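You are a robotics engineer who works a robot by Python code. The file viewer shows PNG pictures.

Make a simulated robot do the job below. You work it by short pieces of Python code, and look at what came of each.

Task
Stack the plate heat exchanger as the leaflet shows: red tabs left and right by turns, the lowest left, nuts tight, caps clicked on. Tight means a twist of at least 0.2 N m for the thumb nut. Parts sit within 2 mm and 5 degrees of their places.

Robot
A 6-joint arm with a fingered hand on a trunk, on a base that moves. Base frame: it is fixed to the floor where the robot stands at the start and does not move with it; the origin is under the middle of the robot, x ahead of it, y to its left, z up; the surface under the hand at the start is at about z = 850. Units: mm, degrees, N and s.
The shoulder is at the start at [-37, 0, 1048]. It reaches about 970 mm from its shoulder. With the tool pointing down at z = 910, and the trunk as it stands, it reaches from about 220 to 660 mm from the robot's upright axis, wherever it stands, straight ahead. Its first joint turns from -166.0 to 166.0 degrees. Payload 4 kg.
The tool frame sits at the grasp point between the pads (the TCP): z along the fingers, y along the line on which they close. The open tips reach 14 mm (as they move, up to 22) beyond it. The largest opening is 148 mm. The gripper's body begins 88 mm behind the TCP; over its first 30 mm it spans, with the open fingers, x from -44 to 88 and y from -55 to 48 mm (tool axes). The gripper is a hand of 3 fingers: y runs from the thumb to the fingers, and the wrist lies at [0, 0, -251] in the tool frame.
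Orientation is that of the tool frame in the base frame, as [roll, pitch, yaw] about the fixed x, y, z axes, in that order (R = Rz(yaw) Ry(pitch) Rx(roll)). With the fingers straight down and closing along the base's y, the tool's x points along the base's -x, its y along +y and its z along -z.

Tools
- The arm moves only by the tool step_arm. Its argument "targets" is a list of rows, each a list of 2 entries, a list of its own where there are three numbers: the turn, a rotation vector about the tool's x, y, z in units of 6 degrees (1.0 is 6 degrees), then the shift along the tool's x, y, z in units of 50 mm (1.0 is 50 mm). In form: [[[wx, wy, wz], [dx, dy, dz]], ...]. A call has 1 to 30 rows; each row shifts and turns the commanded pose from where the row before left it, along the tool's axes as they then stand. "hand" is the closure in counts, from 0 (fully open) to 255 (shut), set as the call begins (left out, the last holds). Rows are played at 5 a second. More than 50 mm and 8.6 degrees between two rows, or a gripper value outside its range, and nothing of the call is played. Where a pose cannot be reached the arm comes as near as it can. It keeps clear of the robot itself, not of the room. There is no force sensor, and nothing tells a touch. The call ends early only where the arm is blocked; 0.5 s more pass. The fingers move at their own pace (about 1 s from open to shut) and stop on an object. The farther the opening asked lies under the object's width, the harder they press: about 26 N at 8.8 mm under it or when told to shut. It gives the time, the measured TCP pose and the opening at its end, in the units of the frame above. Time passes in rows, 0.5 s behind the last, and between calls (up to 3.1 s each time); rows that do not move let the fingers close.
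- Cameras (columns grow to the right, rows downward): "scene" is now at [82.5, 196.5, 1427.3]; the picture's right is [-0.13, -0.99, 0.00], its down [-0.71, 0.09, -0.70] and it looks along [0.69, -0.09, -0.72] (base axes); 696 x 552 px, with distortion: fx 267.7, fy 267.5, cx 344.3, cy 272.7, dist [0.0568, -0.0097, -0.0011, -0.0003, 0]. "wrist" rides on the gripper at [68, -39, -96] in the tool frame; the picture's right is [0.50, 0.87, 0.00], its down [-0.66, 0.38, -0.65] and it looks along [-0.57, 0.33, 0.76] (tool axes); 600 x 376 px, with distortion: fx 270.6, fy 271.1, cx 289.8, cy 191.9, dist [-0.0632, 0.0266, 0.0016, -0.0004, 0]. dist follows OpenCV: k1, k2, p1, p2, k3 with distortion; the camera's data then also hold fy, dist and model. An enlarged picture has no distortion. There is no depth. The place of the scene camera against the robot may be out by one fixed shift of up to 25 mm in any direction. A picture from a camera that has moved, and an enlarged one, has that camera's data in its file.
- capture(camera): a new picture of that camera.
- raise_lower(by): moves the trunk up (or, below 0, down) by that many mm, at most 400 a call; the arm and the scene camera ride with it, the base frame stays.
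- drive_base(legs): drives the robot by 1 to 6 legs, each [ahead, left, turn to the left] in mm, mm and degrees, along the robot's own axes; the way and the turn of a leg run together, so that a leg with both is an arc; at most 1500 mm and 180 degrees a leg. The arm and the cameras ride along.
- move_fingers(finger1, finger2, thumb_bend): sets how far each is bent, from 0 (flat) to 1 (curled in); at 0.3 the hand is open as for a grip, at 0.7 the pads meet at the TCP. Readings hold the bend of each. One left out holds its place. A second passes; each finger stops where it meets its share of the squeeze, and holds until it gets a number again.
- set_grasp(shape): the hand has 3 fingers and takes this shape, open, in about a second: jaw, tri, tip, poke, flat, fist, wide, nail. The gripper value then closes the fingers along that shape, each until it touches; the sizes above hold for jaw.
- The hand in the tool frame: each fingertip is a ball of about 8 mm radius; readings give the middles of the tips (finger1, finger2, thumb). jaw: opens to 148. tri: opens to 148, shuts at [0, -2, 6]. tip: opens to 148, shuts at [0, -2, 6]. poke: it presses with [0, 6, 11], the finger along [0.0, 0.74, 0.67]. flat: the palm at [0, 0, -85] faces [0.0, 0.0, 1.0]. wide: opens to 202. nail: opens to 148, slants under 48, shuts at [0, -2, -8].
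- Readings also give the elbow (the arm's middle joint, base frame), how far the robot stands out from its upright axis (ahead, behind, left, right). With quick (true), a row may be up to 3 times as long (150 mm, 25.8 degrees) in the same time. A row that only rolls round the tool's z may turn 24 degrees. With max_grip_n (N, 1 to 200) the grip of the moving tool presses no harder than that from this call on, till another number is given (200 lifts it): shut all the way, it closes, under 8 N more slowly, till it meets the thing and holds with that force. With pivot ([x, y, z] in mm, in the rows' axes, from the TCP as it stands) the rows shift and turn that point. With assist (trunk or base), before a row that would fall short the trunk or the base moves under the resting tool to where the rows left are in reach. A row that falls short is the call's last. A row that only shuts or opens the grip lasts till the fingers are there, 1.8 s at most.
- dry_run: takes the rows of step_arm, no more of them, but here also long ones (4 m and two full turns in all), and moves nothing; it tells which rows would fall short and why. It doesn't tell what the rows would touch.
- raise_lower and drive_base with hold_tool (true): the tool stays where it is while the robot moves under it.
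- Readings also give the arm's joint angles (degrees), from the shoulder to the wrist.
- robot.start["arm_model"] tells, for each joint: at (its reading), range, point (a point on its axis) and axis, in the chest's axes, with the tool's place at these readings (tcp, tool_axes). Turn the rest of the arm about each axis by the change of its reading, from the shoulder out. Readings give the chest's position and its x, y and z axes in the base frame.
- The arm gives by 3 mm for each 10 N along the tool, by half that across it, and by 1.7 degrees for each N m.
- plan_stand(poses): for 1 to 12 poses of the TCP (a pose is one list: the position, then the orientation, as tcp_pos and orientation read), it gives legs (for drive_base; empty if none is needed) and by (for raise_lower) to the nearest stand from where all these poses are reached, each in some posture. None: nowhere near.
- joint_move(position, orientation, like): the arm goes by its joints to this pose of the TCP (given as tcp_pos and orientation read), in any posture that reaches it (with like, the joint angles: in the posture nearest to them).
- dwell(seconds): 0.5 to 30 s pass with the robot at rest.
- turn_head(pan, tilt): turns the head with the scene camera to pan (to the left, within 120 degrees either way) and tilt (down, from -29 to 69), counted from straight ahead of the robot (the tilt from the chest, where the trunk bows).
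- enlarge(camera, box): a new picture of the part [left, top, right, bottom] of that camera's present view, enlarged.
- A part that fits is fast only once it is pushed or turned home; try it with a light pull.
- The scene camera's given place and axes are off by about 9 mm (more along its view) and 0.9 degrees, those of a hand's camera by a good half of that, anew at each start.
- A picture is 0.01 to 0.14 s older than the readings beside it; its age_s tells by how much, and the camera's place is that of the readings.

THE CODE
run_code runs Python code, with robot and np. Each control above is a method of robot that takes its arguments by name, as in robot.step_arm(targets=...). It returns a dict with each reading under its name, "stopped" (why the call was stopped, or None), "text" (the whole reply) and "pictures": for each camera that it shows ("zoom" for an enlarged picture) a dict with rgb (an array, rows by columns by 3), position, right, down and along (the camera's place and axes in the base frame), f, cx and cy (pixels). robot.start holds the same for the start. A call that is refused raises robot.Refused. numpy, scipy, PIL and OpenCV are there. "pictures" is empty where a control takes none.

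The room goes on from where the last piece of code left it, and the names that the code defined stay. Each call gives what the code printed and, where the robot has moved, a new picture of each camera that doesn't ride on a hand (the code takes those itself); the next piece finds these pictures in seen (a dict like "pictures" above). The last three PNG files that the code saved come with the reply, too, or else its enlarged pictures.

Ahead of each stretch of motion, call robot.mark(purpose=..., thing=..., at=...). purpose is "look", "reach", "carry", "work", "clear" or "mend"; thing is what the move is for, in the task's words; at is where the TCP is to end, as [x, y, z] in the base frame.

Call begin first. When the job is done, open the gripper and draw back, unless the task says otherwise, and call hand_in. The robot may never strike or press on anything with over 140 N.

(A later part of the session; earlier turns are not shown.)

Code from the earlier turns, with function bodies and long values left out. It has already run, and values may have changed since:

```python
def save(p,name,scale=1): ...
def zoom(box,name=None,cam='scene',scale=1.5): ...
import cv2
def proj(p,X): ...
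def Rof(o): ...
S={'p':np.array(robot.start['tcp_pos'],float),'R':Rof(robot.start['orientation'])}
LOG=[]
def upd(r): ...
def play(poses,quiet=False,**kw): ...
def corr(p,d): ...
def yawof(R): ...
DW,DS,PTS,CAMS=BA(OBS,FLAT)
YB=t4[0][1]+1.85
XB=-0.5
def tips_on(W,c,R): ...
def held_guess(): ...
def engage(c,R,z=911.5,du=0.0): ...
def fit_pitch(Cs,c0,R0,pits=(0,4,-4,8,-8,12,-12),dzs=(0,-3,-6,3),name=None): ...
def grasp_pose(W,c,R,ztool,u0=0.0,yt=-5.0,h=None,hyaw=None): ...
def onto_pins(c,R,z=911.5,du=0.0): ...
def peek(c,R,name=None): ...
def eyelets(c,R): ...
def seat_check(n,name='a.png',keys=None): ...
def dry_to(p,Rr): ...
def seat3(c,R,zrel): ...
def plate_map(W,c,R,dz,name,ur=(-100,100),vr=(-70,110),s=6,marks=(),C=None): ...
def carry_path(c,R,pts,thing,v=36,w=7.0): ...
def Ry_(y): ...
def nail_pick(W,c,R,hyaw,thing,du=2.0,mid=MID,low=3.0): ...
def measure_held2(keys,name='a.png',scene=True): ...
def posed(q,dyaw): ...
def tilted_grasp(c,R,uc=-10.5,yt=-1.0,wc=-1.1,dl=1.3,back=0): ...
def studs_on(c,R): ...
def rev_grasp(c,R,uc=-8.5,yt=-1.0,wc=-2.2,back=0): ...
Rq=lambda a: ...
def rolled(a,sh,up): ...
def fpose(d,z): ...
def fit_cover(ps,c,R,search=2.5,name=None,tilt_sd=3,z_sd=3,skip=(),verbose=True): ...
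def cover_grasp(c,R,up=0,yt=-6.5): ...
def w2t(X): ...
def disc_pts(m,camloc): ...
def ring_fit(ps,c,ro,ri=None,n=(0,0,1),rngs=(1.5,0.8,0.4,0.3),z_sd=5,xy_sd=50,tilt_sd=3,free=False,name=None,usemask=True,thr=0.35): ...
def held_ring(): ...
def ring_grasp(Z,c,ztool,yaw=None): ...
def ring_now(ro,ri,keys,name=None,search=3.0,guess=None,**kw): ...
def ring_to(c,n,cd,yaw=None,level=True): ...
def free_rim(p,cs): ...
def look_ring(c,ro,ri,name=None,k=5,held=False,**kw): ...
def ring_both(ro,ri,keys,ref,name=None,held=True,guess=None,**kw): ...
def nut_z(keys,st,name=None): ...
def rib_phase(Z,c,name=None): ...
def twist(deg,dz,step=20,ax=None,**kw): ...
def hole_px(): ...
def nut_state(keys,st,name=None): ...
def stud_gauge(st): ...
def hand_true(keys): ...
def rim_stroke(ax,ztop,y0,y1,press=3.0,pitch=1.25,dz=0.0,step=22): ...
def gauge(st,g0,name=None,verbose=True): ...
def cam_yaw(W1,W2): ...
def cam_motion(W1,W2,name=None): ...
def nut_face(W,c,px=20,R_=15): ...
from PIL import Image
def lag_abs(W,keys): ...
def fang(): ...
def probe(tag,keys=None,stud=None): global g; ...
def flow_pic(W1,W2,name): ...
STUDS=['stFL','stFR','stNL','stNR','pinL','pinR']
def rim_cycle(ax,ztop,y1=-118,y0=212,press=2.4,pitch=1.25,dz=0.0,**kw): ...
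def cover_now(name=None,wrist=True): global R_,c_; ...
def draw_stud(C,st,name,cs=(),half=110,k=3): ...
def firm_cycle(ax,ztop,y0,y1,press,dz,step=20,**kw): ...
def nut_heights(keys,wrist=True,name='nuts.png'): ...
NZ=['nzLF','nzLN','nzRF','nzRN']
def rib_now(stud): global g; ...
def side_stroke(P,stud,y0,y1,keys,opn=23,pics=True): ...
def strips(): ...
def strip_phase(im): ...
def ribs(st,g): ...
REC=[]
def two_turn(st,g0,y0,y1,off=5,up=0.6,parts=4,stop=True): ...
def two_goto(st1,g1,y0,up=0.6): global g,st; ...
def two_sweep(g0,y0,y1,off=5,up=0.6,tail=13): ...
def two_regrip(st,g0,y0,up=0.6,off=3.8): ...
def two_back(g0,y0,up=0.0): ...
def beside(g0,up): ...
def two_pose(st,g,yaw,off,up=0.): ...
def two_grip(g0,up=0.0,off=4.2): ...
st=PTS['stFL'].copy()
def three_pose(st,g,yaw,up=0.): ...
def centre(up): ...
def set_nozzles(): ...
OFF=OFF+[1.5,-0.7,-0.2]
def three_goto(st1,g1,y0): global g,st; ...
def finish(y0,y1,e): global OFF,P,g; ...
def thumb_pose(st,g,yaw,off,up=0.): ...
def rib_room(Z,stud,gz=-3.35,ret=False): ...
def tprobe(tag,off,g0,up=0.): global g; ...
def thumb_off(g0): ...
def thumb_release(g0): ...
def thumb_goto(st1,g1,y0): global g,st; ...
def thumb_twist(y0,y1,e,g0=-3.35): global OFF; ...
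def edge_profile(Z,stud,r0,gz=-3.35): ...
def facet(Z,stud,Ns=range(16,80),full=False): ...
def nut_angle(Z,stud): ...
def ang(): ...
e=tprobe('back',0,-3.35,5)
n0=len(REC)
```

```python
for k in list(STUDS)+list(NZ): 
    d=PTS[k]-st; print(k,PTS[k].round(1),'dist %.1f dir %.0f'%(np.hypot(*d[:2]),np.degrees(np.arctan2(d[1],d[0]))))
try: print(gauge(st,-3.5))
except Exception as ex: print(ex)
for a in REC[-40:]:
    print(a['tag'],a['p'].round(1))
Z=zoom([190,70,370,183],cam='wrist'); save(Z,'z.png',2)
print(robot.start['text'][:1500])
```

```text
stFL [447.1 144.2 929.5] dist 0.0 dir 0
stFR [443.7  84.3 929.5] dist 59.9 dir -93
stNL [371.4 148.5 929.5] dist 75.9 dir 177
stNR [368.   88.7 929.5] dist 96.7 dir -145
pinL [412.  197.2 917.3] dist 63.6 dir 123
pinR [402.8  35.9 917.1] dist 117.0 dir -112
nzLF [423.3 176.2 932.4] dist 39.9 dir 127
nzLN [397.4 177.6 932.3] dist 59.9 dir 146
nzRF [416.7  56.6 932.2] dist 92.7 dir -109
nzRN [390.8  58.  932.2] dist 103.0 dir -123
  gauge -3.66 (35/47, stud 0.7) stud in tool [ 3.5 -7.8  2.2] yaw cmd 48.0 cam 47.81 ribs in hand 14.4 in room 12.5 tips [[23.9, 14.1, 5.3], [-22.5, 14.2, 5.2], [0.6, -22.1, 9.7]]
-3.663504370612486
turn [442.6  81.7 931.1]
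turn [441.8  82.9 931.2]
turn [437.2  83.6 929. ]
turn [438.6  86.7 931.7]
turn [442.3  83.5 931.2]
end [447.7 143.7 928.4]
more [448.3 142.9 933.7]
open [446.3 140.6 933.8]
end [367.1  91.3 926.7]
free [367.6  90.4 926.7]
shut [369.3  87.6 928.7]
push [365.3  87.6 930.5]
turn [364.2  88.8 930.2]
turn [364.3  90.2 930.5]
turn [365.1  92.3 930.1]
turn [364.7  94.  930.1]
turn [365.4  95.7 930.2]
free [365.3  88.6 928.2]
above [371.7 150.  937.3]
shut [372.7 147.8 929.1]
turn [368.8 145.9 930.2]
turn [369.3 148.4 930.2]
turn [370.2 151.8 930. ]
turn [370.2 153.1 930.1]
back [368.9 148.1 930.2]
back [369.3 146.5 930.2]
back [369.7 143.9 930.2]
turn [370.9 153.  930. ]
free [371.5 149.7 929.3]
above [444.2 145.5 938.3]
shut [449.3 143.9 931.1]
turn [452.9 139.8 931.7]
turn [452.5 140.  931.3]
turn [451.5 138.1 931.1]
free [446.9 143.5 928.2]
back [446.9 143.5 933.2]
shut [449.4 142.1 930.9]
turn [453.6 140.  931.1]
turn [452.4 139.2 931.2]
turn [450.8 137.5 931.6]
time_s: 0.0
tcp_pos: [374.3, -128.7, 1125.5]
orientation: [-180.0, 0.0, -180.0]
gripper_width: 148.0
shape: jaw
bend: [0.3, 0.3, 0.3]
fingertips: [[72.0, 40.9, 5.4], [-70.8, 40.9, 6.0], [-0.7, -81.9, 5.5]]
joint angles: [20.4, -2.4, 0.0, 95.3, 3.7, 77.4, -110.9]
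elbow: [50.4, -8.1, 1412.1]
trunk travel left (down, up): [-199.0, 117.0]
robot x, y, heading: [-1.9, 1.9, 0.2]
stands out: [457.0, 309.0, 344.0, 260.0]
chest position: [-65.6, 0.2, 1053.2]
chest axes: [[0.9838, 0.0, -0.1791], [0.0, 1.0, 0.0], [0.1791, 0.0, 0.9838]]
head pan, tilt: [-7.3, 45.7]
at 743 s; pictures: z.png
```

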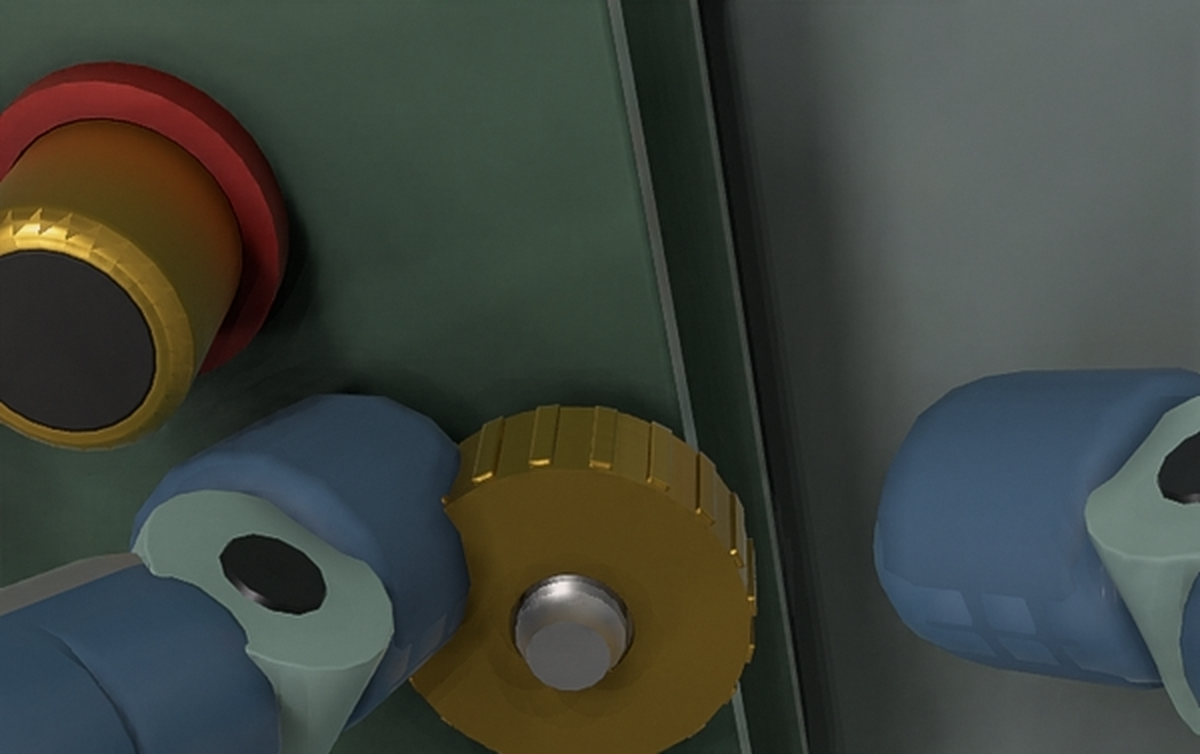

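```python
for L in LOG[-52:]:
    y=yawof(L['cR']); b=np.radians(y+90); u=np.array([np.cos(b),np.sin(b),0]); v=np.array([-u[1],u[0],0])
    d=np.array(L['tcp_pos'])-L['cp']
    k=min(['stFL','stFR','stNL','stNR'],key=lambda k:np.linalg.norm(PTS[k][:2]-L['cp'][:2]))
    print('%.0f'%L['time_s'],k,'yaw %.0f'%y,'cmd',(L['cp']-PTS[k]).round(1),'read-cmd out %.1f lag %.1f up %.1f'%(d@u,d@v,d[2]),'tw %.1f'%((yawof(Rof(L['orientation']))-y+180)%360-180),L['fingertips'][2],L['bend'])
```

```text
663 stNR yaw -89 cmd [-3.6  0.9 13.5] read-cmd out 0.9 lag -1.2 up -2.7 tw -0.5 [-0.9, -23.1, 6.3] [0.62, 0.62, 0.62]
664 stNR yaw -89 cmd [-3.2  1.6  1.7] read-cmd out -0.1 lag -0.0 up -2.3 tw -0.5 [-0.9, -23.1, 6.3] [0.62, 0.62, 0.62]
665 stNR yaw -89 cmd [-3.2  1.6  1.7] read-cmd out -0.4 lag 0.2 up -2.4 tw -0.5 [-0.6, -14.6, 5.3] [0.68, 0.68, 0.66]
666 stNR yaw -103 cmd [-3.2  1.6  1.7] read-cmd out -0.4 lag -0.9 up -3.4 tw -0.7 [-0.6, -14.6, 5.3] [0.68, 0.7, 0.66]
667 stNR yaw -117 cmd [-3.2  1.6  1.7] read-cmd out 0.4 lag 1.6 up -2.5 tw -0.6 [-0.6, -14.6, 5.3] [0.67, 0.72, 0.66]
669 stNR yaw -89 cmd [-3.2  1.6  1.7] read-cmd out -0.5 lag -0.2 up -3.2 tw -0.8 [-0.3, -22.7, 5.7] [0.61, 0.62, 0.61]
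670 stNR yaw -89 cmd [-3.2  1.6  1.7] read-cmd out 0.6 lag -1.7 up -4.4 tw -1.0 [-0.3, -16.8, 5.1] [0.66, 0.67, 0.64]
672 stNR yaw -103 cmd [-3.2  1.6  1.7] read-cmd out 0.8 lag 1.2 up -3.8 tw -0.4 [0.1, -16.5, 5.3] [0.66, 0.68, 0.64]
672 stNR yaw -117 cmd [-3.2  1.6  1.7] read-cmd out 0.8 lag 1.9 up -3.7 tw 0.0 [-0.1, -16.9, 5.2] [0.67, 0.69, 0.64]
675 stNR yaw -89 cmd [-3.2  1.6  1.7] read-cmd out 0.8 lag -0.4 up -2.4 tw -1.0 [-1.0, -20.9, 4.8] [0.64, 0.65, 0.62]
676 stNR yaw -89 cmd [-3.2  1.6  1.7] read-cmd out 1.2 lag 0.5 up -4.2 tw -1.3 [-0.6, -18.2, 5.2] [0.66, 0.67, 0.63]
677 stNR yaw -103 cmd [-3.2  1.6  1.7] read-cmd out 0.0 lag 2.1 up -3.5 tw -1.2 [-0.6, -18.2, 5.2] [0.65, 0.69, 0.63]
678 stNR yaw -117 cmd [-3.2  1.6  1.7] read-cmd out 0.4 lag 2.3 up -3.8 tw -0.7 [-0.6, -18.2, 5.2] [0.65, 0.7, 0.63]
680 stNR yaw -117 cmd [-3.2  1.6  1.7] read-cmd out -0.5 lag 0.4 up -2.8 tw -0.8 [-0.3, -23.4, 4.5] [0.59, 0.59, 0.61]
681 stNR yaw -89 cmd [-2.   1.7  1.9] read-cmd out 0.2 lag -0.2 up -3.5 tw -0.6 [-0.3, -23.4, 4.5] [0.59, 0.59, 0.61]
681 stNR yaw -89 cmd [-8.   1.6  1.9] read-cmd out 1.2 lag -0.7 up -3.0 tw -0.8 [0.0, -23.4, 5.9] [0.59, 0.59, 0.62]
683 stNR yaw -89 cmd [-8.   1.6  1.9] read-cmd out 6.7 lag -1.8 up -2.6 tw -0.8 [0.4, -13.8, 6.8] [0.59, 0.59, 0.68]
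684 stNR yaw -89 cmd [-13.    1.5   0.9] read-cmd out 9.3 lag -2.1 up -0.4 tw -0.8 [0.4, -14.9, 9.2] [0.59, 0.59, 0.69]
685 stNR yaw -96 cmd [-13.    2.7   0.4] read-cmd out 9.1 lag -0.8 up -0.8 tw -0.7 [-0.2, -17.7, 9.2] [0.59, 0.59, 0.68]
686 stNR yaw -103 cmd [-12.9   3.9   0.4] read-cmd out 8.2 lag 0.8 up 0.1 tw -0.7 [0.5, -18.2, 8.4] [0.59, 0.59, 0.68]
687 stNR yaw -110 cmd [-12.6   5.    0.4] read-cmd out 7.6 lag 3.4 up -0.5 tw -0.3 [0.5, -18.2, 8.4] [0.59, 0.59, 0.68]
692 stNR yaw -117 cmd [-12.2   6.1   0.4] read-cmd out 7.1 lag 4.2 up 0.8 tw -0.4 [-0.3, -16.8, 8.5] [0.59, 0.59, 0.68]
698 stNR yaw -124 cmd [-12.5   7.7   0.4] read-cmd out 6.8 lag 5.4 up 1.0 tw -0.3 [-0.2, -18.2, 8.8] [0.59, 0.6, 0.68]
699 stNR yaw -115 cmd [-3.3  1.6  1.9] read-cmd out 3.9 lag 2.5 up -2.8 tw -0.7 [1.1, -10.9, 7.2] [0.59, 0.59, 0.7]
700 stNR yaw -115 cmd [-3.3  1.6  1.9] read-cmd out -0.3 lag 0.6 up -3.3 tw -0.8 [0.6, -23.2, 5.9] [0.59, 0.59, 0.62]
702 stNL yaw -73 cmd [-2.9  1.8 10.9] read-cmd out 1.0 lag 0.9 up -3.4 tw -0.8 [0.6, -23.2, 5.9] [0.59, 0.59, 0.62]
703 stNL yaw -74 cmd [-7.  -0.4  2.4] read-cmd out 1.3 lag -0.1 up -3.9 tw -0.8 [-0.1, -24.4, 5.8] [0.59, 0.59, 0.62]
704 stNL yaw -74 cmd [-7.  -0.4  2.4] read-cmd out 6.2 lag -1.5 up -2.9 tw -0.7 [-0.9, -13.1, 6.4] [0.59, 0.59, 0.68]
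705 stNL yaw -85 cmd [-13.7  -0.2   0.9] read-cmd out 9.0 lag -1.0 up 0.3 tw -0.8 [0.2, -16.4, 9.8] [0.59, 0.59, 0.69]
707 stNL yaw -97 cmd [-13.8   1.8   0.9] read-cmd out 10.1 lag 0.9 up 0.2 tw -0.8 [-0.1, -16.1, 8.8] [0.59, 0.59, 0.68]
708 stNL yaw -108 cmd [-13.4   3.8   0.9] read-cmd out 10.0 lag 3.6 up 0.4 tw -0.5 [0.2, -14.6, 8.8] [0.59, 0.59, 0.68]
709 stNL yaw -115 cmd [-13.    5.    0.9] read-cmd out 8.6 lag 5.2 up -1.4 tw -0.3 [-0.2, -15.7, 9.1] [0.59, 0.59, 0.68]
710 stNL yaw -94 cmd [-13.8   1.3   0.9] read-cmd out 9.5 lag 0.1 up 0.3 tw -0.8 [-0.2, -15.7, 9.1] [0.59, 0.59, 0.68]
711 stNL yaw -87 cmd [-13.7   0.1   0.9] read-cmd out 9.1 lag -2.3 up 0.4 tw -1.0 [-0.2, -15.7, 9.1] [0.59, 0.59, 0.68]
712 stNL yaw -79 cmd [-13.5  -1.3   0.9] read-cmd out 8.6 lag -3.7 up 0.7 tw -1.2 [-0.2, -15.7, 9.1] [0.59, 0.59, 0.68]
713 stNL yaw -114 cmd [-13.1   4.8   0.9] read-cmd out 8.9 lag 5.8 up 0.5 tw -0.4 [0.1, -14.8, 7.7] [0.59, 0.59, 0.69]
714 stNL yaw -105 cmd [-3.4  0.6  2.4] read-cmd out 6.5 lag 2.5 up -2.5 tw -0.7 [-0.2, -8.9, 6.4] [0.59, 0.59, 0.7]
715 stNL yaw -105 cmd [-3.4  0.6  2.4] read-cmd out 0.5 lag 1.2 up -2.6 tw -0.6 [0.1, -24.0, 6.0] [0.59, 0.59, 0.62]
718 stFL yaw 88 cmd [-3.9  1.6 11.4] read-cmd out 0.5 lag 0.2 up -3.9 tw -0.9 [0.0, -22.7, 6.3] [0.59, 0.59, 0.62]
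719 stFL yaw 87 cmd [2.1 0.5 2. ] read-cmd out -0.5 lag -1.0 up -2.6 tw -0.7 [0.0, -24.5, 6.1] [0.59, 0.59, 0.62]
720 stFL yaw 87 cmd [2.1 0.5 2. ] read-cmd out 0.7 lag 1.0 up -0.5 tw -0.7 [0.1, -17.5, 9.0] [0.59, 0.59, 0.68]
721 stFL yaw 74 cmd [ 8.3 -2.1  0.5] read-cmd out 1.8 lag 3.2 up 0.8 tw -0.3 [-0.3, -22.4, 9.7] [0.59, 0.59, 0.67]
722 stFL yaw 61 cmd [ 7.6 -4.3  0.5] read-cmd out 3.3 lag 1.0 up 0.8 tw -0.4 [0.6, -20.3, 10.4] [0.59, 0.59, 0.67]
723 stFL yaw 48 cmd [ 6.3 -6.3  0.5] read-cmd out 4.1 lag 2.1 up 1.3 tw -0.5 [-0.1, -21.2, 9.9] [0.59, 0.59, 0.67]
724 stFL yaw 57 cmd [-1.6  0.8  2. ] read-cmd out 0.7 lag 1.4 up -1.3 tw -0.8 [0.5, -14.8, 8.2] [0.59, 0.59, 0.68]
725 stFL yaw 57 cmd [-1.6  0.8  2. ] read-cmd out -0.6 lag 1.9 up -3.3 tw -1.0 [0.1, -23.5, 5.7] [0.59, 0.59, 0.62]
726 stFL yaw 88 cmd [-1.9  0.7  7. ] read-cmd out -1.3 lag 2.3 up -3.2 tw -0.5 [0.1, -23.5, 5.7] [0.59, 0.59, 0.62]
728 stFL yaw 87 cmd [2.3 0.9 2.5] read-cmd out -1.1 lag 1.8 up -3.5 tw -0.6 [0.1, -23.5, 5.7] [0.59, 0.59, 0.62]
728 stFL yaw 87 cmd [2.3 0.9 2.5] read-cmd out 1.0 lag 2.7 up -1.2 tw -0.7 [-0.9, -17.8, 8.5] [0.59, 0.59, 0.68]
730 stFL yaw 74 cmd [ 8.5 -1.7  1. ] read-cmd out 2.1 lag 3.5 up 1.2 tw -0.4 [0.2, -21.7, 9.2] [0.59, 0.59, 0.67]
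736 stFL yaw 61 cmd [ 7.7 -3.9  1. ] read-cmd out 3.0 lag 2.1 up 0.5 tw -0.7 [0.0, -21.3, 9.9] [0.59, 0.59, 0.67]
737 stFL yaw 48 cmd [ 6.5 -5.8  1. ] read-cmd out 1.6 lag 5.2 up 0.6 tw -0.2 [0.6, -22.1, 9.7] [0.59, 0.6, 0.67]
at 743 s; pictures: none, as the robot has not moved
```

```python
def thumb_twist2(y0,y1,off=12.5,g0=-3.35,up=-1.5):
    n0=len(REC)
    play([thumb_pose(st,g0,y0,0,2),thumb_pose(st,g0,y0-1,3),thumb_pose(st,g0,y0-2,5)],quiet=True); S['yaw']=y0-2
    upd(robot.move_fingers(thumb_bend=0.71)); tprobe('shut',5,g0); ang()
    ys=np.linspace(y0-2,y1,7)
    for k in range(3):
        play([thumb_pose(st,g0,ys[2*k+1],off-0.5,up),thumb_pose(st,g0,ys[2*k+2],off,up)],quiet=True); S['yaw']=ys[2*k+2]; tprobe('turn',off,g0,up); ang()
        if S['tips'][2][1]>-10.5: break
    save(REC[-1]['W'],'w_now.png',0.6)
robot.mark(purpose='work',thing='third thumb nut',at=[float(v) for v in thumb_pose(st,-3.35,52,12.5,-1.5)[0]])
thumb_release(-3.35); a=ang()
play([thumb_pose(st,-3.35,y,0,u) for y,u in [(65,1),(73,3),(81,4),(89,4)]],quiet=True); S['yaw']=89
thumb_twist2(89,52)
```

```text
free   yaw 57 give out -0.6 lag 0.6 up -0.3 (read 0.9 0.5 -0.1) twist cam -0.87 read -0.9 room 12.7 thumb [  0.3 -23.3   6.1]
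        angle 48.7 (rib 12.7 top 12.9 facet 3.8 dev -0.0 n 315)
shut   yaw 87 give out 2.1 lag 1.2 up 1.9 (read 3.2 0.9 2.2) twist cam -0.85 read -0.7 room 12.2 thumb [  0.3 -18.2   9.2]
        angle 66.2 (rib 12.2 top 12.6 facet 10.0 dev -0.0 n 317)
turn   yaw 75 give out 3.5 lag 0.8 up 4.2 (read 5.1 2.6 4.8) twist cam -0.59 read -0.5 room 8.2 thumb [ -0.6 -22.7  10.9]
        angle 62.2 (rib 8.2 top 8.3 facet 5.8 dev 0.2 n 256)
turn   yaw 64 give out 3.7 lag 1.4 up 4.1 (read 4.9 1.3 4.6) twist cam -0.40 read -0.5 room 13.7 thumb [ -0.6 -22.7  10.9]
        angle 49.7 (rib 13.7 top 13.7 facet 4.4 dev 0.3 n 215)
turn   yaw 52 give out 2.9 lag 3.1 up 4.3 (read 4.9 4.7 4.9) twist cam -0.50 read -0.4 room 12.8 thumb [  0.  -24.1  11. ]
        angle 48.8 (rib 12.8 top 13.0 facet 3.4 dev 0.4 n 215)
at 753 s; pictures: scene, w_now.png
```

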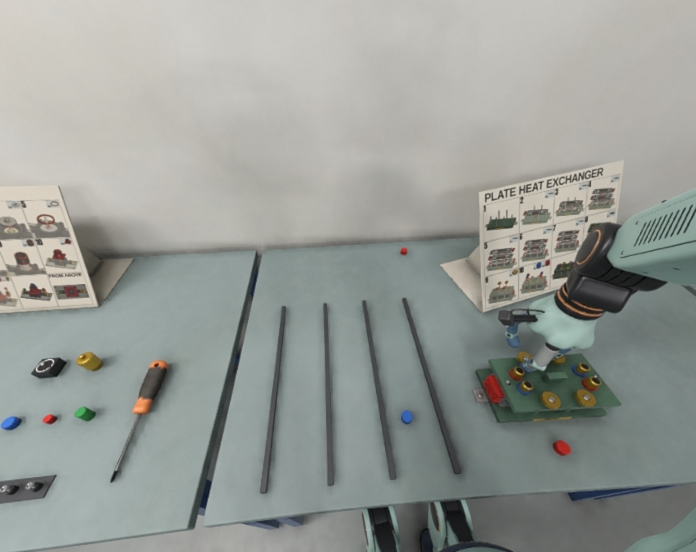

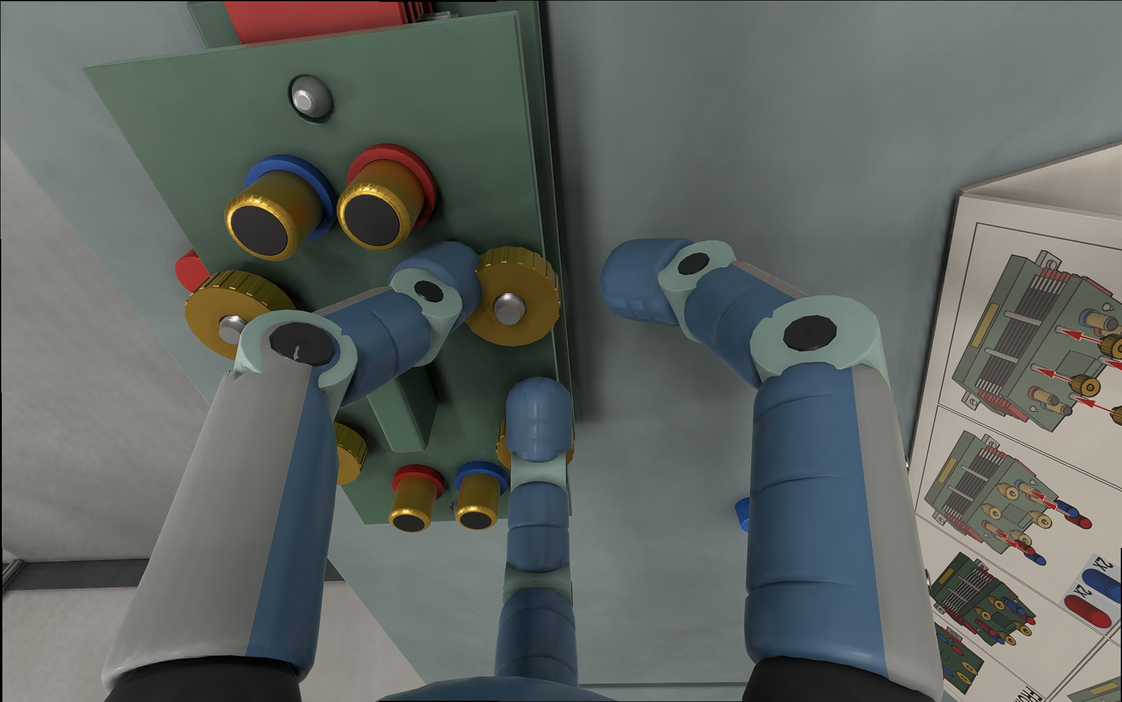

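```python
def thumb_side(yaw,off,side,up=-1.5,g0=-3.35):
    p,R=thumb_pose(st,g0,yaw,off,up); b=np.radians(yaw+90); v=np.array([-np.sin(b),np.cos(b),0]); return p-side*v,R
robot.mark(purpose='work',thing='third thumb nut',at=[float(v) for v in thumb_side(52,12.5,5)[0]])
for sd in (2.5,5.0):
    play([thumb_side(52,12.5,sd-1.25),thumb_side(52,12.5,sd)],quiet=True); e=tprobe('side',12.5,-3.35,-1.5); print('        true lag %.1f'%(e@np.array([-np.sin(np.radians(142)),np.cos(np.radians(142)),0])+sd)); ang()
Z=zoom([190,70,370,183],cam='wrist'); save(Z,'z.png',2)
```

```text
side   yaw 52 give out 2.6 lag 2.6 up 4.2 (read 3.0 5.7 5.6) twist cam -0.34 read -0.4 room 12.7 thumb [  0.  -24.1  11. ]
        true lag 5.1
        angle 48.7 (rib 12.7 top 13.0 facet 3.6 dev 0.1 n 147)
side   yaw 52 give out 2.8 lag 2.2 up 4.2 (read 2.9 7.6 5.7) twist cam -0.23 read -0.3 room 12.6 thumb [  0.  -24.1  11. ]
        true lag 7.2
        angle 48.6 (rib 12.6 top 12.9 facet 3.8 dev -0.2 n 180)
at 755 s; pictures: scene, z.png
```

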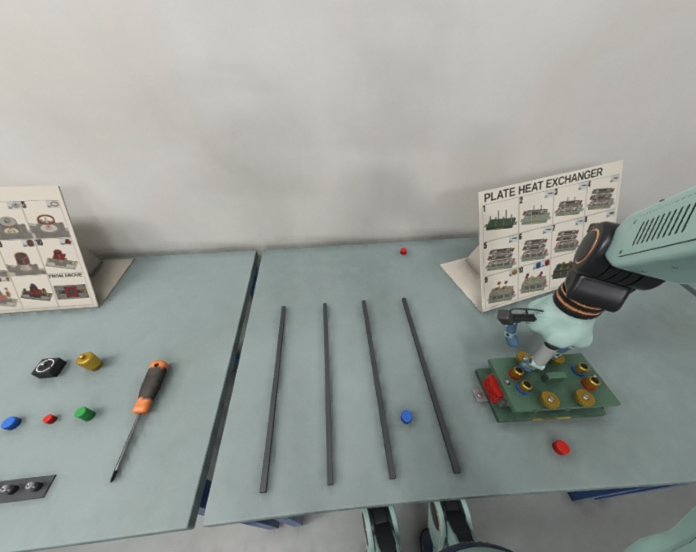

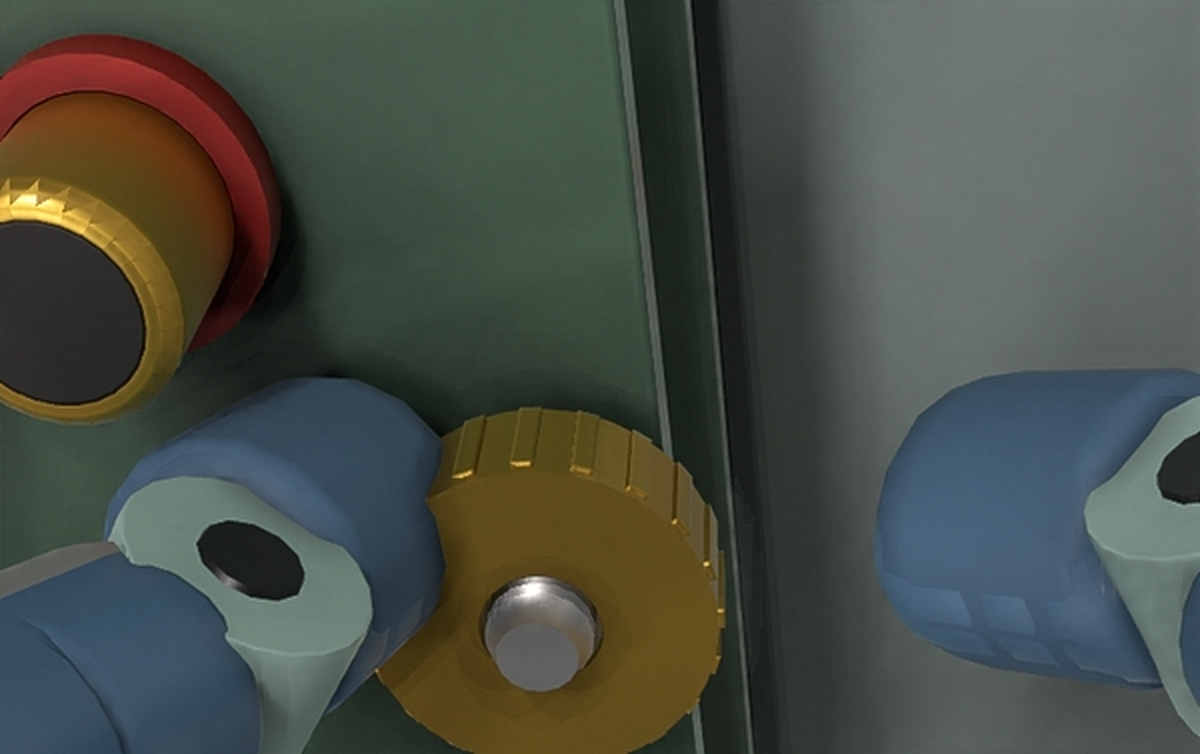

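```python
def side_probe(yaw,off,sd,up=-1.5):
    e=tprobe('side',off,-3.35,up); b=np.radians(yaw+90); L=e@np.array([-np.sin(b),np.cos(b),0])+sd; print('        side %.1f true lag %.1f'%(sd,L)); return L,ang()
play([thumb_side(52,12.5,6.25),thumb_side(52,12.5,7.5)],quiet=True); side_probe(52,12.5,7.5)
robot.mark(purpose='work',thing='third thumb nut',at=[float(v) for v in thumb_side(52,12.5,-5)[0]])
play([thumb_side(52,12.5,s) for s in (4,0,-3,-5)],quiet=True); side_probe(52,12.5,-5)
```

```text
side   yaw 52 give out 2.9 lag 1.6 up 4.3 (read 2.5 11.1 4.9) twist cam 0.16 read 0.1 room 12.7 thumb [  0.  -24.1  11. ]
        side 7.5 true lag 9.1
        angle 48.7 (rib 12.7 top 13.0 facet 3.6 dev 0.1 n 221)
side   yaw 52 give out 3.0 lag 6.8 up 4.2 (read 4.3 2.0 3.8) twist cam -0.56 read -0.6 room 13.0 thumb [  0.2 -22.1  10.4]
        side -5.0 true lag 1.8
        angle 49.0 (rib 13.0 top 13.3 facet 4.8 dev -0.7 n 166)
at 760 s; pictures: scene, 7329_zoom.png, 7330_zoom.png, 7331_zoom.png
```

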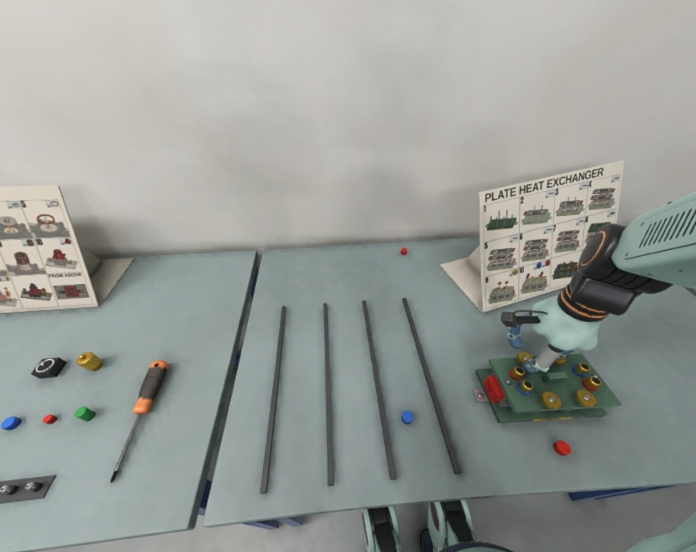

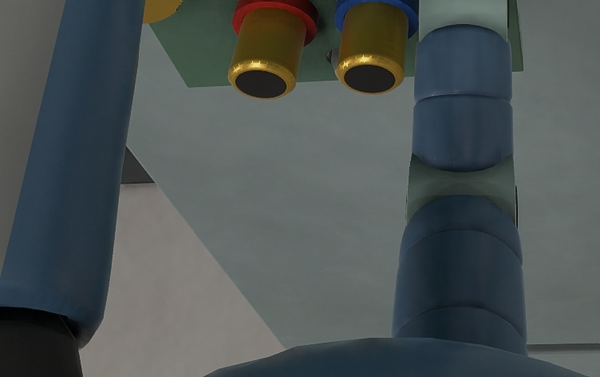

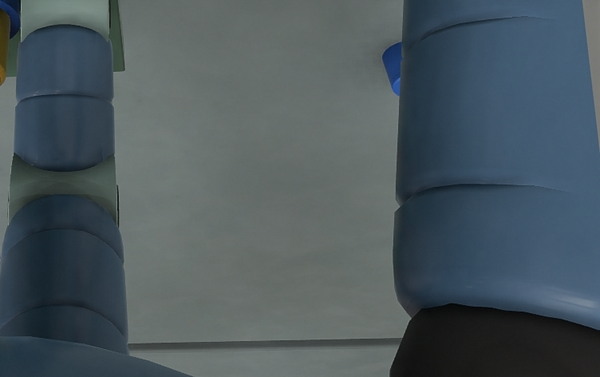

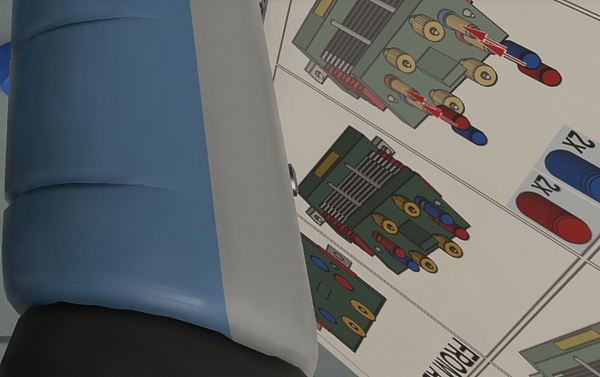

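```python
for k in range(3):
    p0=robot.capture(camera='wrist')['pictures']['wrist']; uv=proj(corr(p0,DW),st+[0,0,-3.35-2]); w,h=105,376*105/600
    Z=zoom([uv[0]-w/2,uv[1]-h/2,uv[0]+w/2,uv[1]+h/2],cam='wrist'); o=nut_angle(Z,st); print({k:round(float(v),3) for k,v in o.items()})
for a in REC[-4:]:
    o=nut_angle(a['Z'],st); print(a['tag'],{k:round(float(v),3) for k,v in o.items()})
im=np.vstack([np.hstack([REC[-2]['Z']['rgb'],REC[-1]['Z']['rgb']])]).astype(float)
Image.fromarray(cv2.resize(np.clip(im*1.8,0,255).astype(np.uint8),None,fx=1.5,fy=1.5,interpolation=cv2.INTER_CUBIC)).save('cmp.png')
print(gauge(st,-3.5))
```

```text
{'rib': 0.396, 'top': 0.715, 'ang': 54.396, 'n': 237.0, 'amp': 0.026, 'dev': 0.039, 'ph': 9.357}
{'rib': 0.387, 'top': 0.658, 'ang': 54.387, 'n': 236.0, 'amp': 0.026, 'dev': 0.144, 'ph': 9.243}
{'rib': 0.395, 'top': 0.711, 'ang': 54.395, 'n': 241.0, 'amp': 0.028, 'dev': -0.037, 'ph': 9.432}
side {'rib': 12.651, 'top': 12.991, 'ang': 48.651, 'n': 147.0, 'amp': 0.026, 'dev': 0.099, 'ph': 3.552}
side {'rib': 12.588, 'top': 12.944, 'ang': 48.588, 'n': 180.0, 'amp': 0.02, 'dev': -0.223, 'ph': 3.812}
side {'rib': 12.658, 'top': 12.99, 'ang': 48.658, 'n': 221.0, 'amp': 0.03, 'dev': 0.071, 'ph': 3.586}
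side {'rib': 13.046, 'top': 13.25, 'ang': 49.046, 'n': 166.0, 'amp': 0.024, 'dev': -0.705, 'ph': 4.751}
  gauge -3.50 (34/43, stud 0.7) stud in tool [ 6.8 -9.6  2. ] yaw cmd 52.0 cam 51.44 ribs in hand 16.3 in room 0.4 tips [[23.9, 14.1, 5.3], [-22.9, 13.0, 4.6], [0.2, -22.1, 10.4]]
-3.5028901822929583
at 760 s; pictures: cmp.png
```

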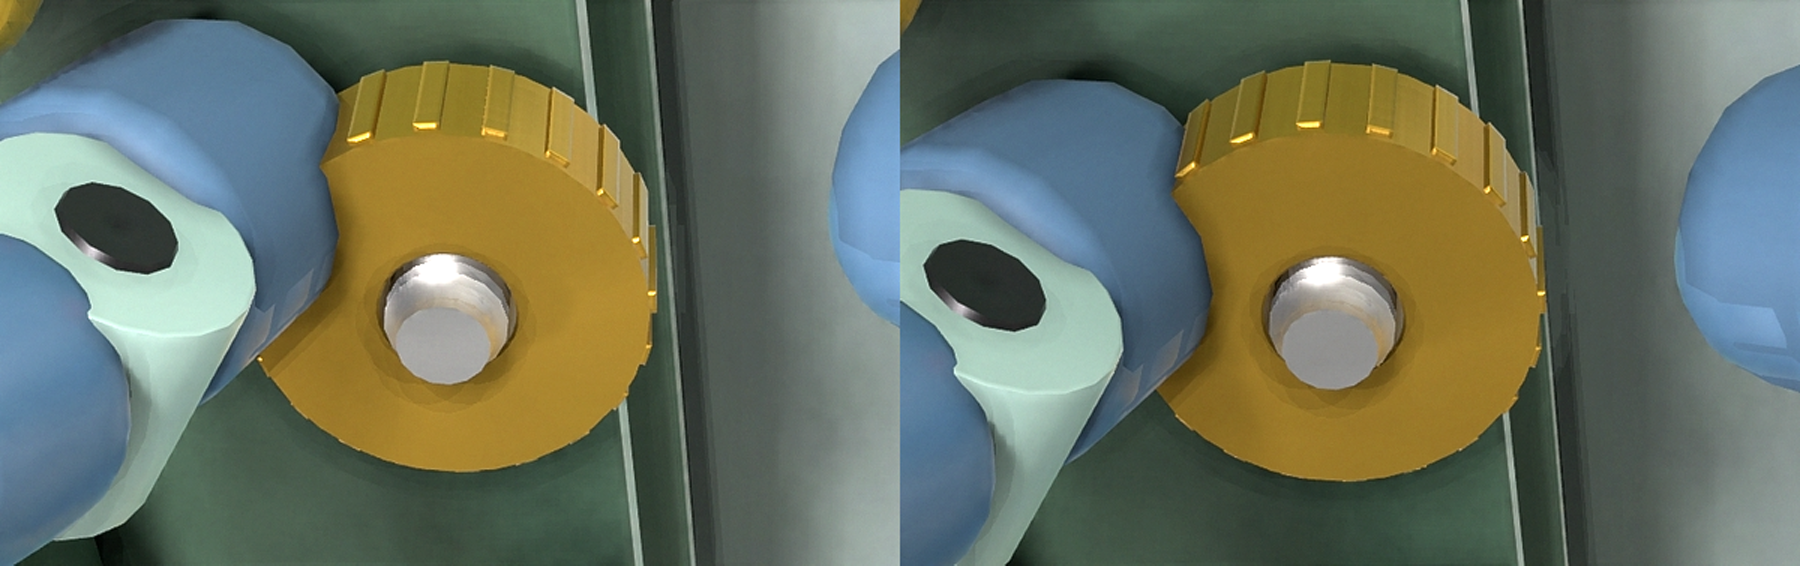

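```python
robot.mark(purpose='work',thing='third thumb nut',at=[float(v) for v in thumb_side(52,12.5,5)[0]])
play([thumb_side(52,12.5,s) for s in (-2,1,3.5,5)],quiet=True); L,a=side_probe(52,12.5,5)
```

```text
side   yaw 52 give out 2.9 lag 2.4 up 4.2 (read 4.6 8.4 3.6) twist cam -0.30 read -0.1 room 12.7 thumb [  0.  -24.2  10.6]
        side 5.0 true lag 7.4
        angle 48.7 (rib 12.7 top 13.1 facet 3.9 dev -0.2 n 131)
at 761 s; pictures: scene, 7358_zoom.png, 7359_zoom.png, 7360_zoom.png
```

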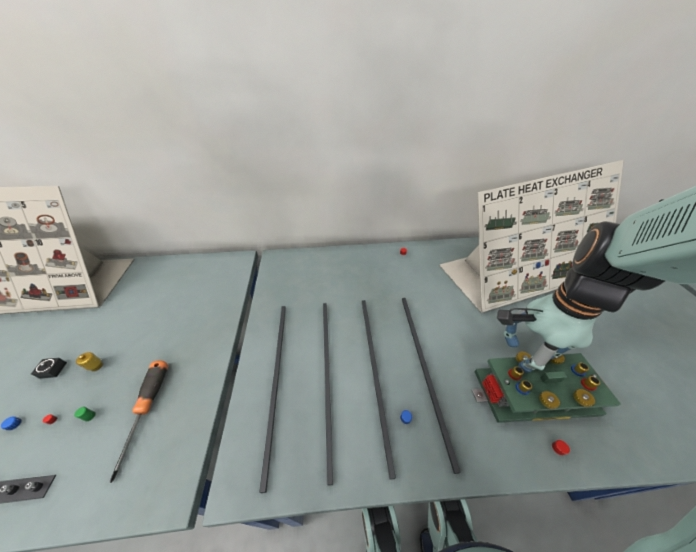

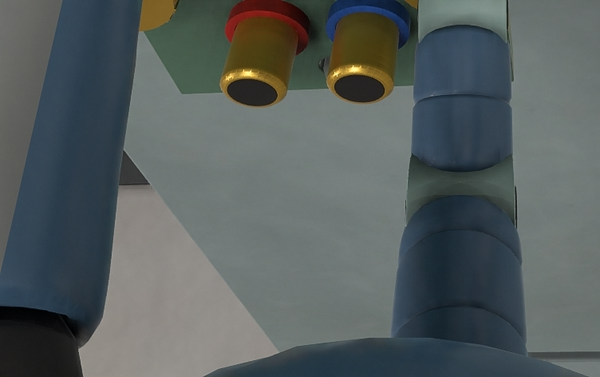

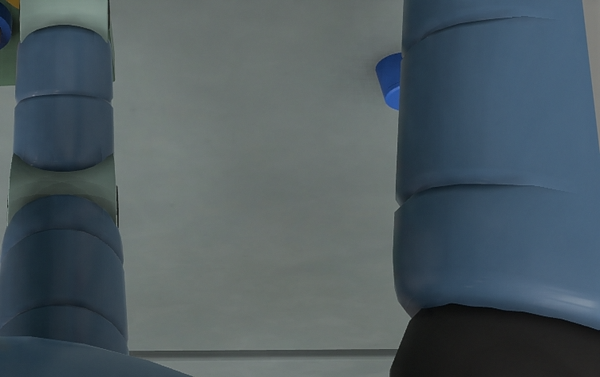

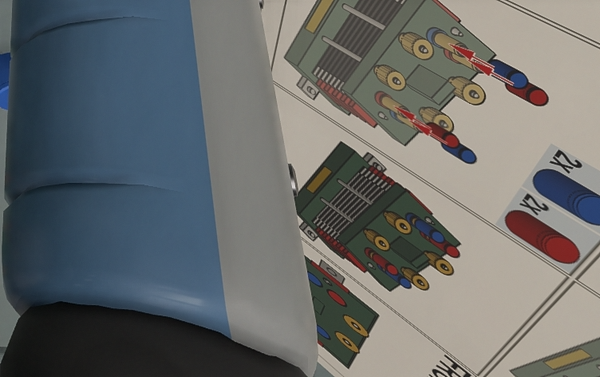

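```python
robot.mark(purpose='work',thing='third thumb nut',at=[float(v) for v in thumb_side(52,12.5,7.5)[0]])
play([thumb_side(52,12.5,s) for s in (6.5,7.5,7.5)],quiet=True); L,a=side_probe(52,12.5,7.5)
robot.mark(purpose='clear',thing='third thumb nut',at=[float(v) for v in thumb_side(52,0,0,0)[0]])
play([thumb_side(52,9,3,-1),thumb_side(52,4,1,0),thumb_side(52,0,0,0)],quiet=True)
upd(robot.move_fingers(thumb_bend=0.615)); e=tprobe('free',0,-3.35); ang(); print(gauge(st,-3.5))
```

```text
side   yaw 52 give out 2.8 lag 1.6 up 4.1 (read 4.4 10.4 3.4) twist cam 0.14 read 0.1 room 12.5 thumb [  0.  -24.2  10.6]
        side 7.5 true lag 9.1
        angle 84.5 (rib 12.5 top 13.0 facet 5.1 dev 0.7 n 149)
free   yaw 52 give out -0.9 lag 1.6 up 0.4 (read 0.8 3.1 0.8) twist cam -0.27 read -0.4 room 13.4 thumb [  0.5 -24.1   4.9]
        angle 49.4 (rib 13.4 top 13.5 facet 4.3 dev 0.1 n 321)
  gauge -3.55 (29/44, stud 0.7) stud in tool [ 2.  -1.  -0.8] yaw cmd 52.0 cam 51.75 ribs in hand 6.2 in room 13.5 tips [[23.9, 14.1, 5.3], [-23.9, 13.7, 5.9], [0.5, -24.1, 4.9]]
-3.553978292507395
at 766 s; pictures: scene, 7401_zoom.png, 7402_zoom.png, 7404_zoom.png
```

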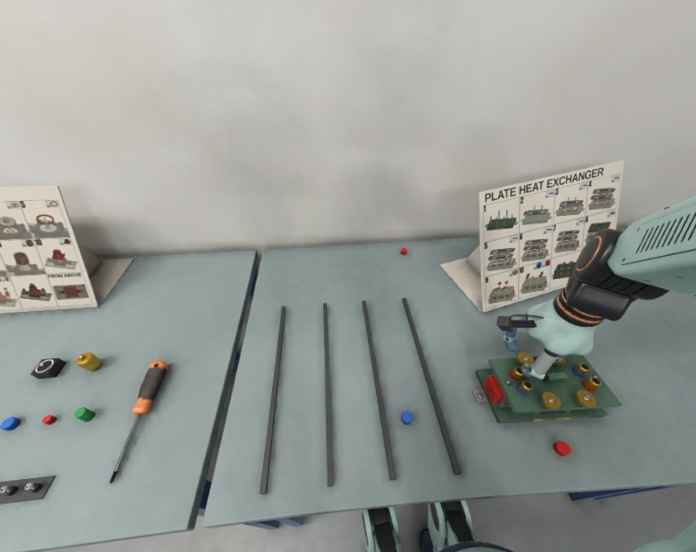

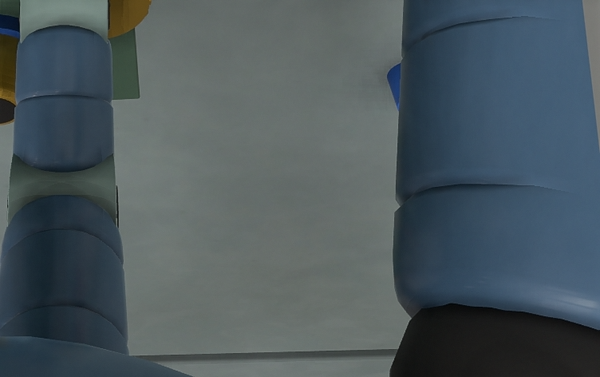

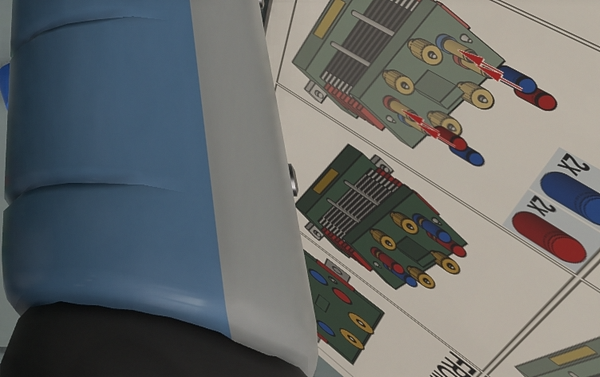

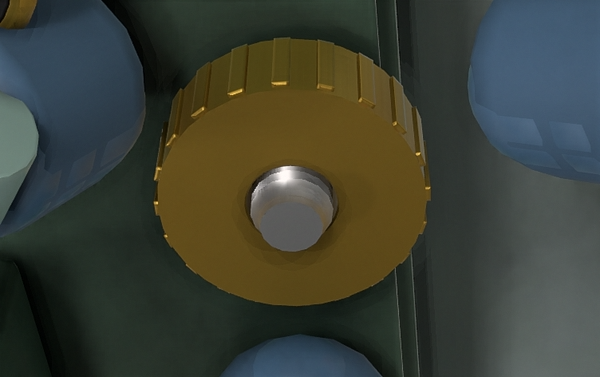

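```python
def tq(base=np.zeros(3)):
    p=REC[-1]['p']; F=(p-(S['p']+S['R']@[XB,YB,0])-OFF-base)[:2]/0.15; B=(p+S['R']@S['tips'][2]-st)[:2]; n=B/np.linalg.norm(B)
    T=n[0]*F[1]-n[1]*F[0]; print('        N %.0f T %.0f tau %.2f  ball r %.1f dir %.0f z %.1f'%(F@n,T,T*0.0115,np.linalg.norm(B),np.degrees(np.arctan2(n[1],n[0])),p[2]-S['tips'][2][2])); return T*0.0115
robot.mark(purpose='reach',thing='first thumb nut',at=[float(v) for v in thumb_pose(PTS['stFR'],-3.35,110,0)[0]])
e=thumb_goto(PTS['stFR'],-3.35,110); a=ang(); print(e); print(gauge(st,-3.35))
save(REC[-1]['W'],'w_now.png',0.6)
```

```text
above  yaw 110 give out 0.7 lag -0.4 up 0.7 (read 0.5 0.0 0.1) twist cam -0.78 read -0.7 room 10.0 thumb [  0.5 -24.1   4.9]
        angle 10.0 (rib 10.0 top 9.9 facet 10.1 dev -0.1 n 521)
[-0.83  0.12  0.7 ]
  gauge -3.24 (37/46, stud 1.0) stud in tool [-0.3  0.7  9. ] yaw cmd 110.0 cam 109.29 ribs in hand 16.5 in room 9.9 tips [[23.9, 14.1, 5.3], [-23.9, 13.7, 5.9], [0.5, -24.1, 4.9]]
-3.235029778995454
at 768 s; pictures: scene, w_now.png
```

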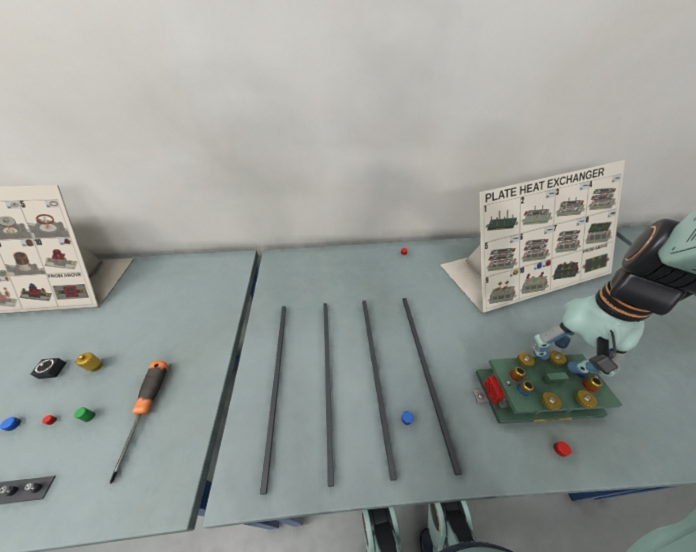

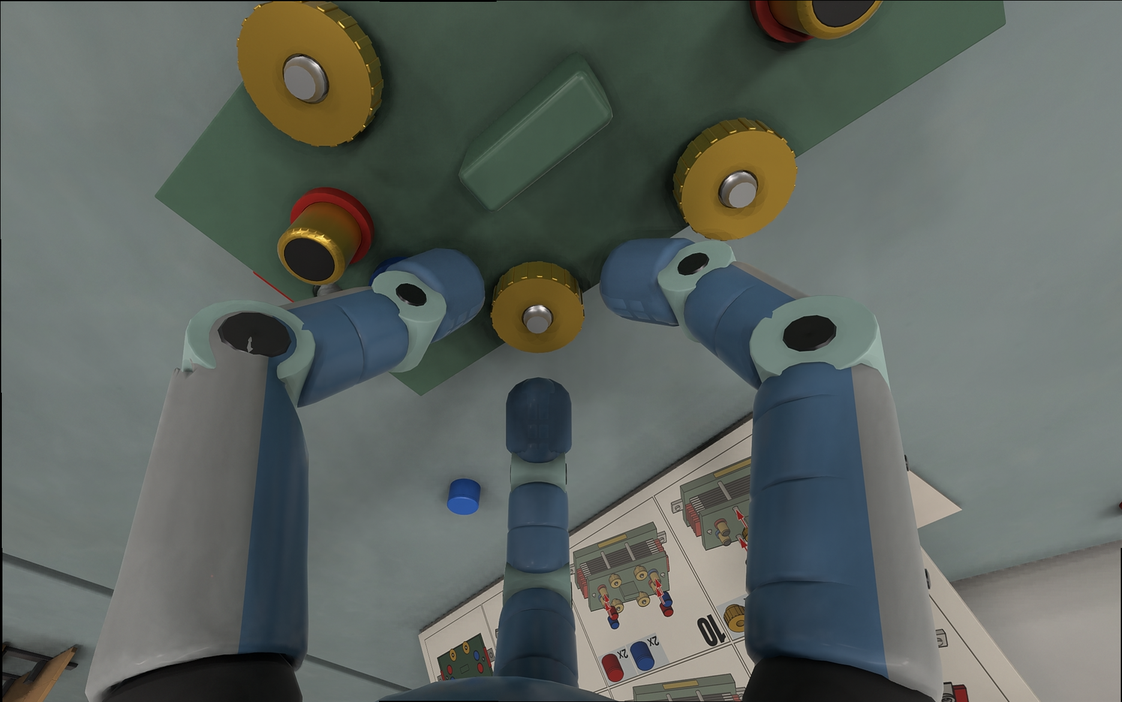

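```python
def stroke(y0,y1,off=10.5,s0=-1.5,s1=2.5,up=-1.5,n=3,stop=0.2):
    play([thumb_side(y0,0,0,3),thumb_side(y0,1,s0*0.3,0.5),thumb_side(y0-1,4,0,0)],quiet=True); S['yaw']=y0-1
    upd(robot.move_fingers(thumb_bend=0.71)); tprobe('shut',4,-3.35); a0=ang(); tq()
    ys=np.linspace(y0-1,y1,2*n+1); ss=np.linspace(0,s1,2*n+1)
    for k in range(n):
        play([thumb_side(ys[2*k+1],off-0.5,ss[2*k+1],up),thumb_side(ys[2*k+2],off,ss[2*k+2],up)],quiet=True); S['yaw']=ys[2*k+2]; S['side']=ss[2*k+2]; S['off']=off
        tprobe('turn',off,-3.35,up); ang(); t=tq()
        if S['tips'][2][1]>-10.5 or t>stop: break
    save(REC[-1]['W'],'w_now.png',0.6); return t
OFF=OFF+0.5*e
robot.mark(purpose='work',thing='first thumb nut',at=[float(v) for v in thumb_side(70,10.5,2.5)[0]])
t=stroke(110,70)
```

```text
shut   yaw 109 give out 7.2 lag 1.9 up 0.6 (read 7.0 0.7 -0.3) twist cam -0.69 read -0.6 room 6.4 thumb [ -0.1 -10.2   6.5]
        angle 6.4 (rib 6.4 top 6.3 facet 6.5 dev -0.1 n 384)
        N 49 T 5 tau 0.06  ball r 13.5 dir -153 z 923.0
turn   yaw 96 give out 6.6 lag 3.9 up 2.7 (read 7.5 5.3 3.1) twist cam -0.55 read -0.5 room 6.6 thumb [ -0.2 -17.1   9.4]
        angle 6.6 (rib 6.6 top 6.7 facet 6.2 dev 0.4 n 387)
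        N 52 T 17 tau 0.20  ball r 13.9 dir -157 z 920.7
turn   yaw 83 give out 7.9 lag 6.1 up 2.7 (read 8.1 7.9 3.1) twist cam -0.03 read 0.0 room 6.6 thumb [  0.1 -15.1   7.8]
        angle 6.6 (rib 6.6 top 6.7 facet 6.7 dev -0.1 n 304)
        N 70 T 24 tau 0.28  ball r 13.9 dir -161 z 922.3
at 774 s; pictures: scene, w_now.png
```

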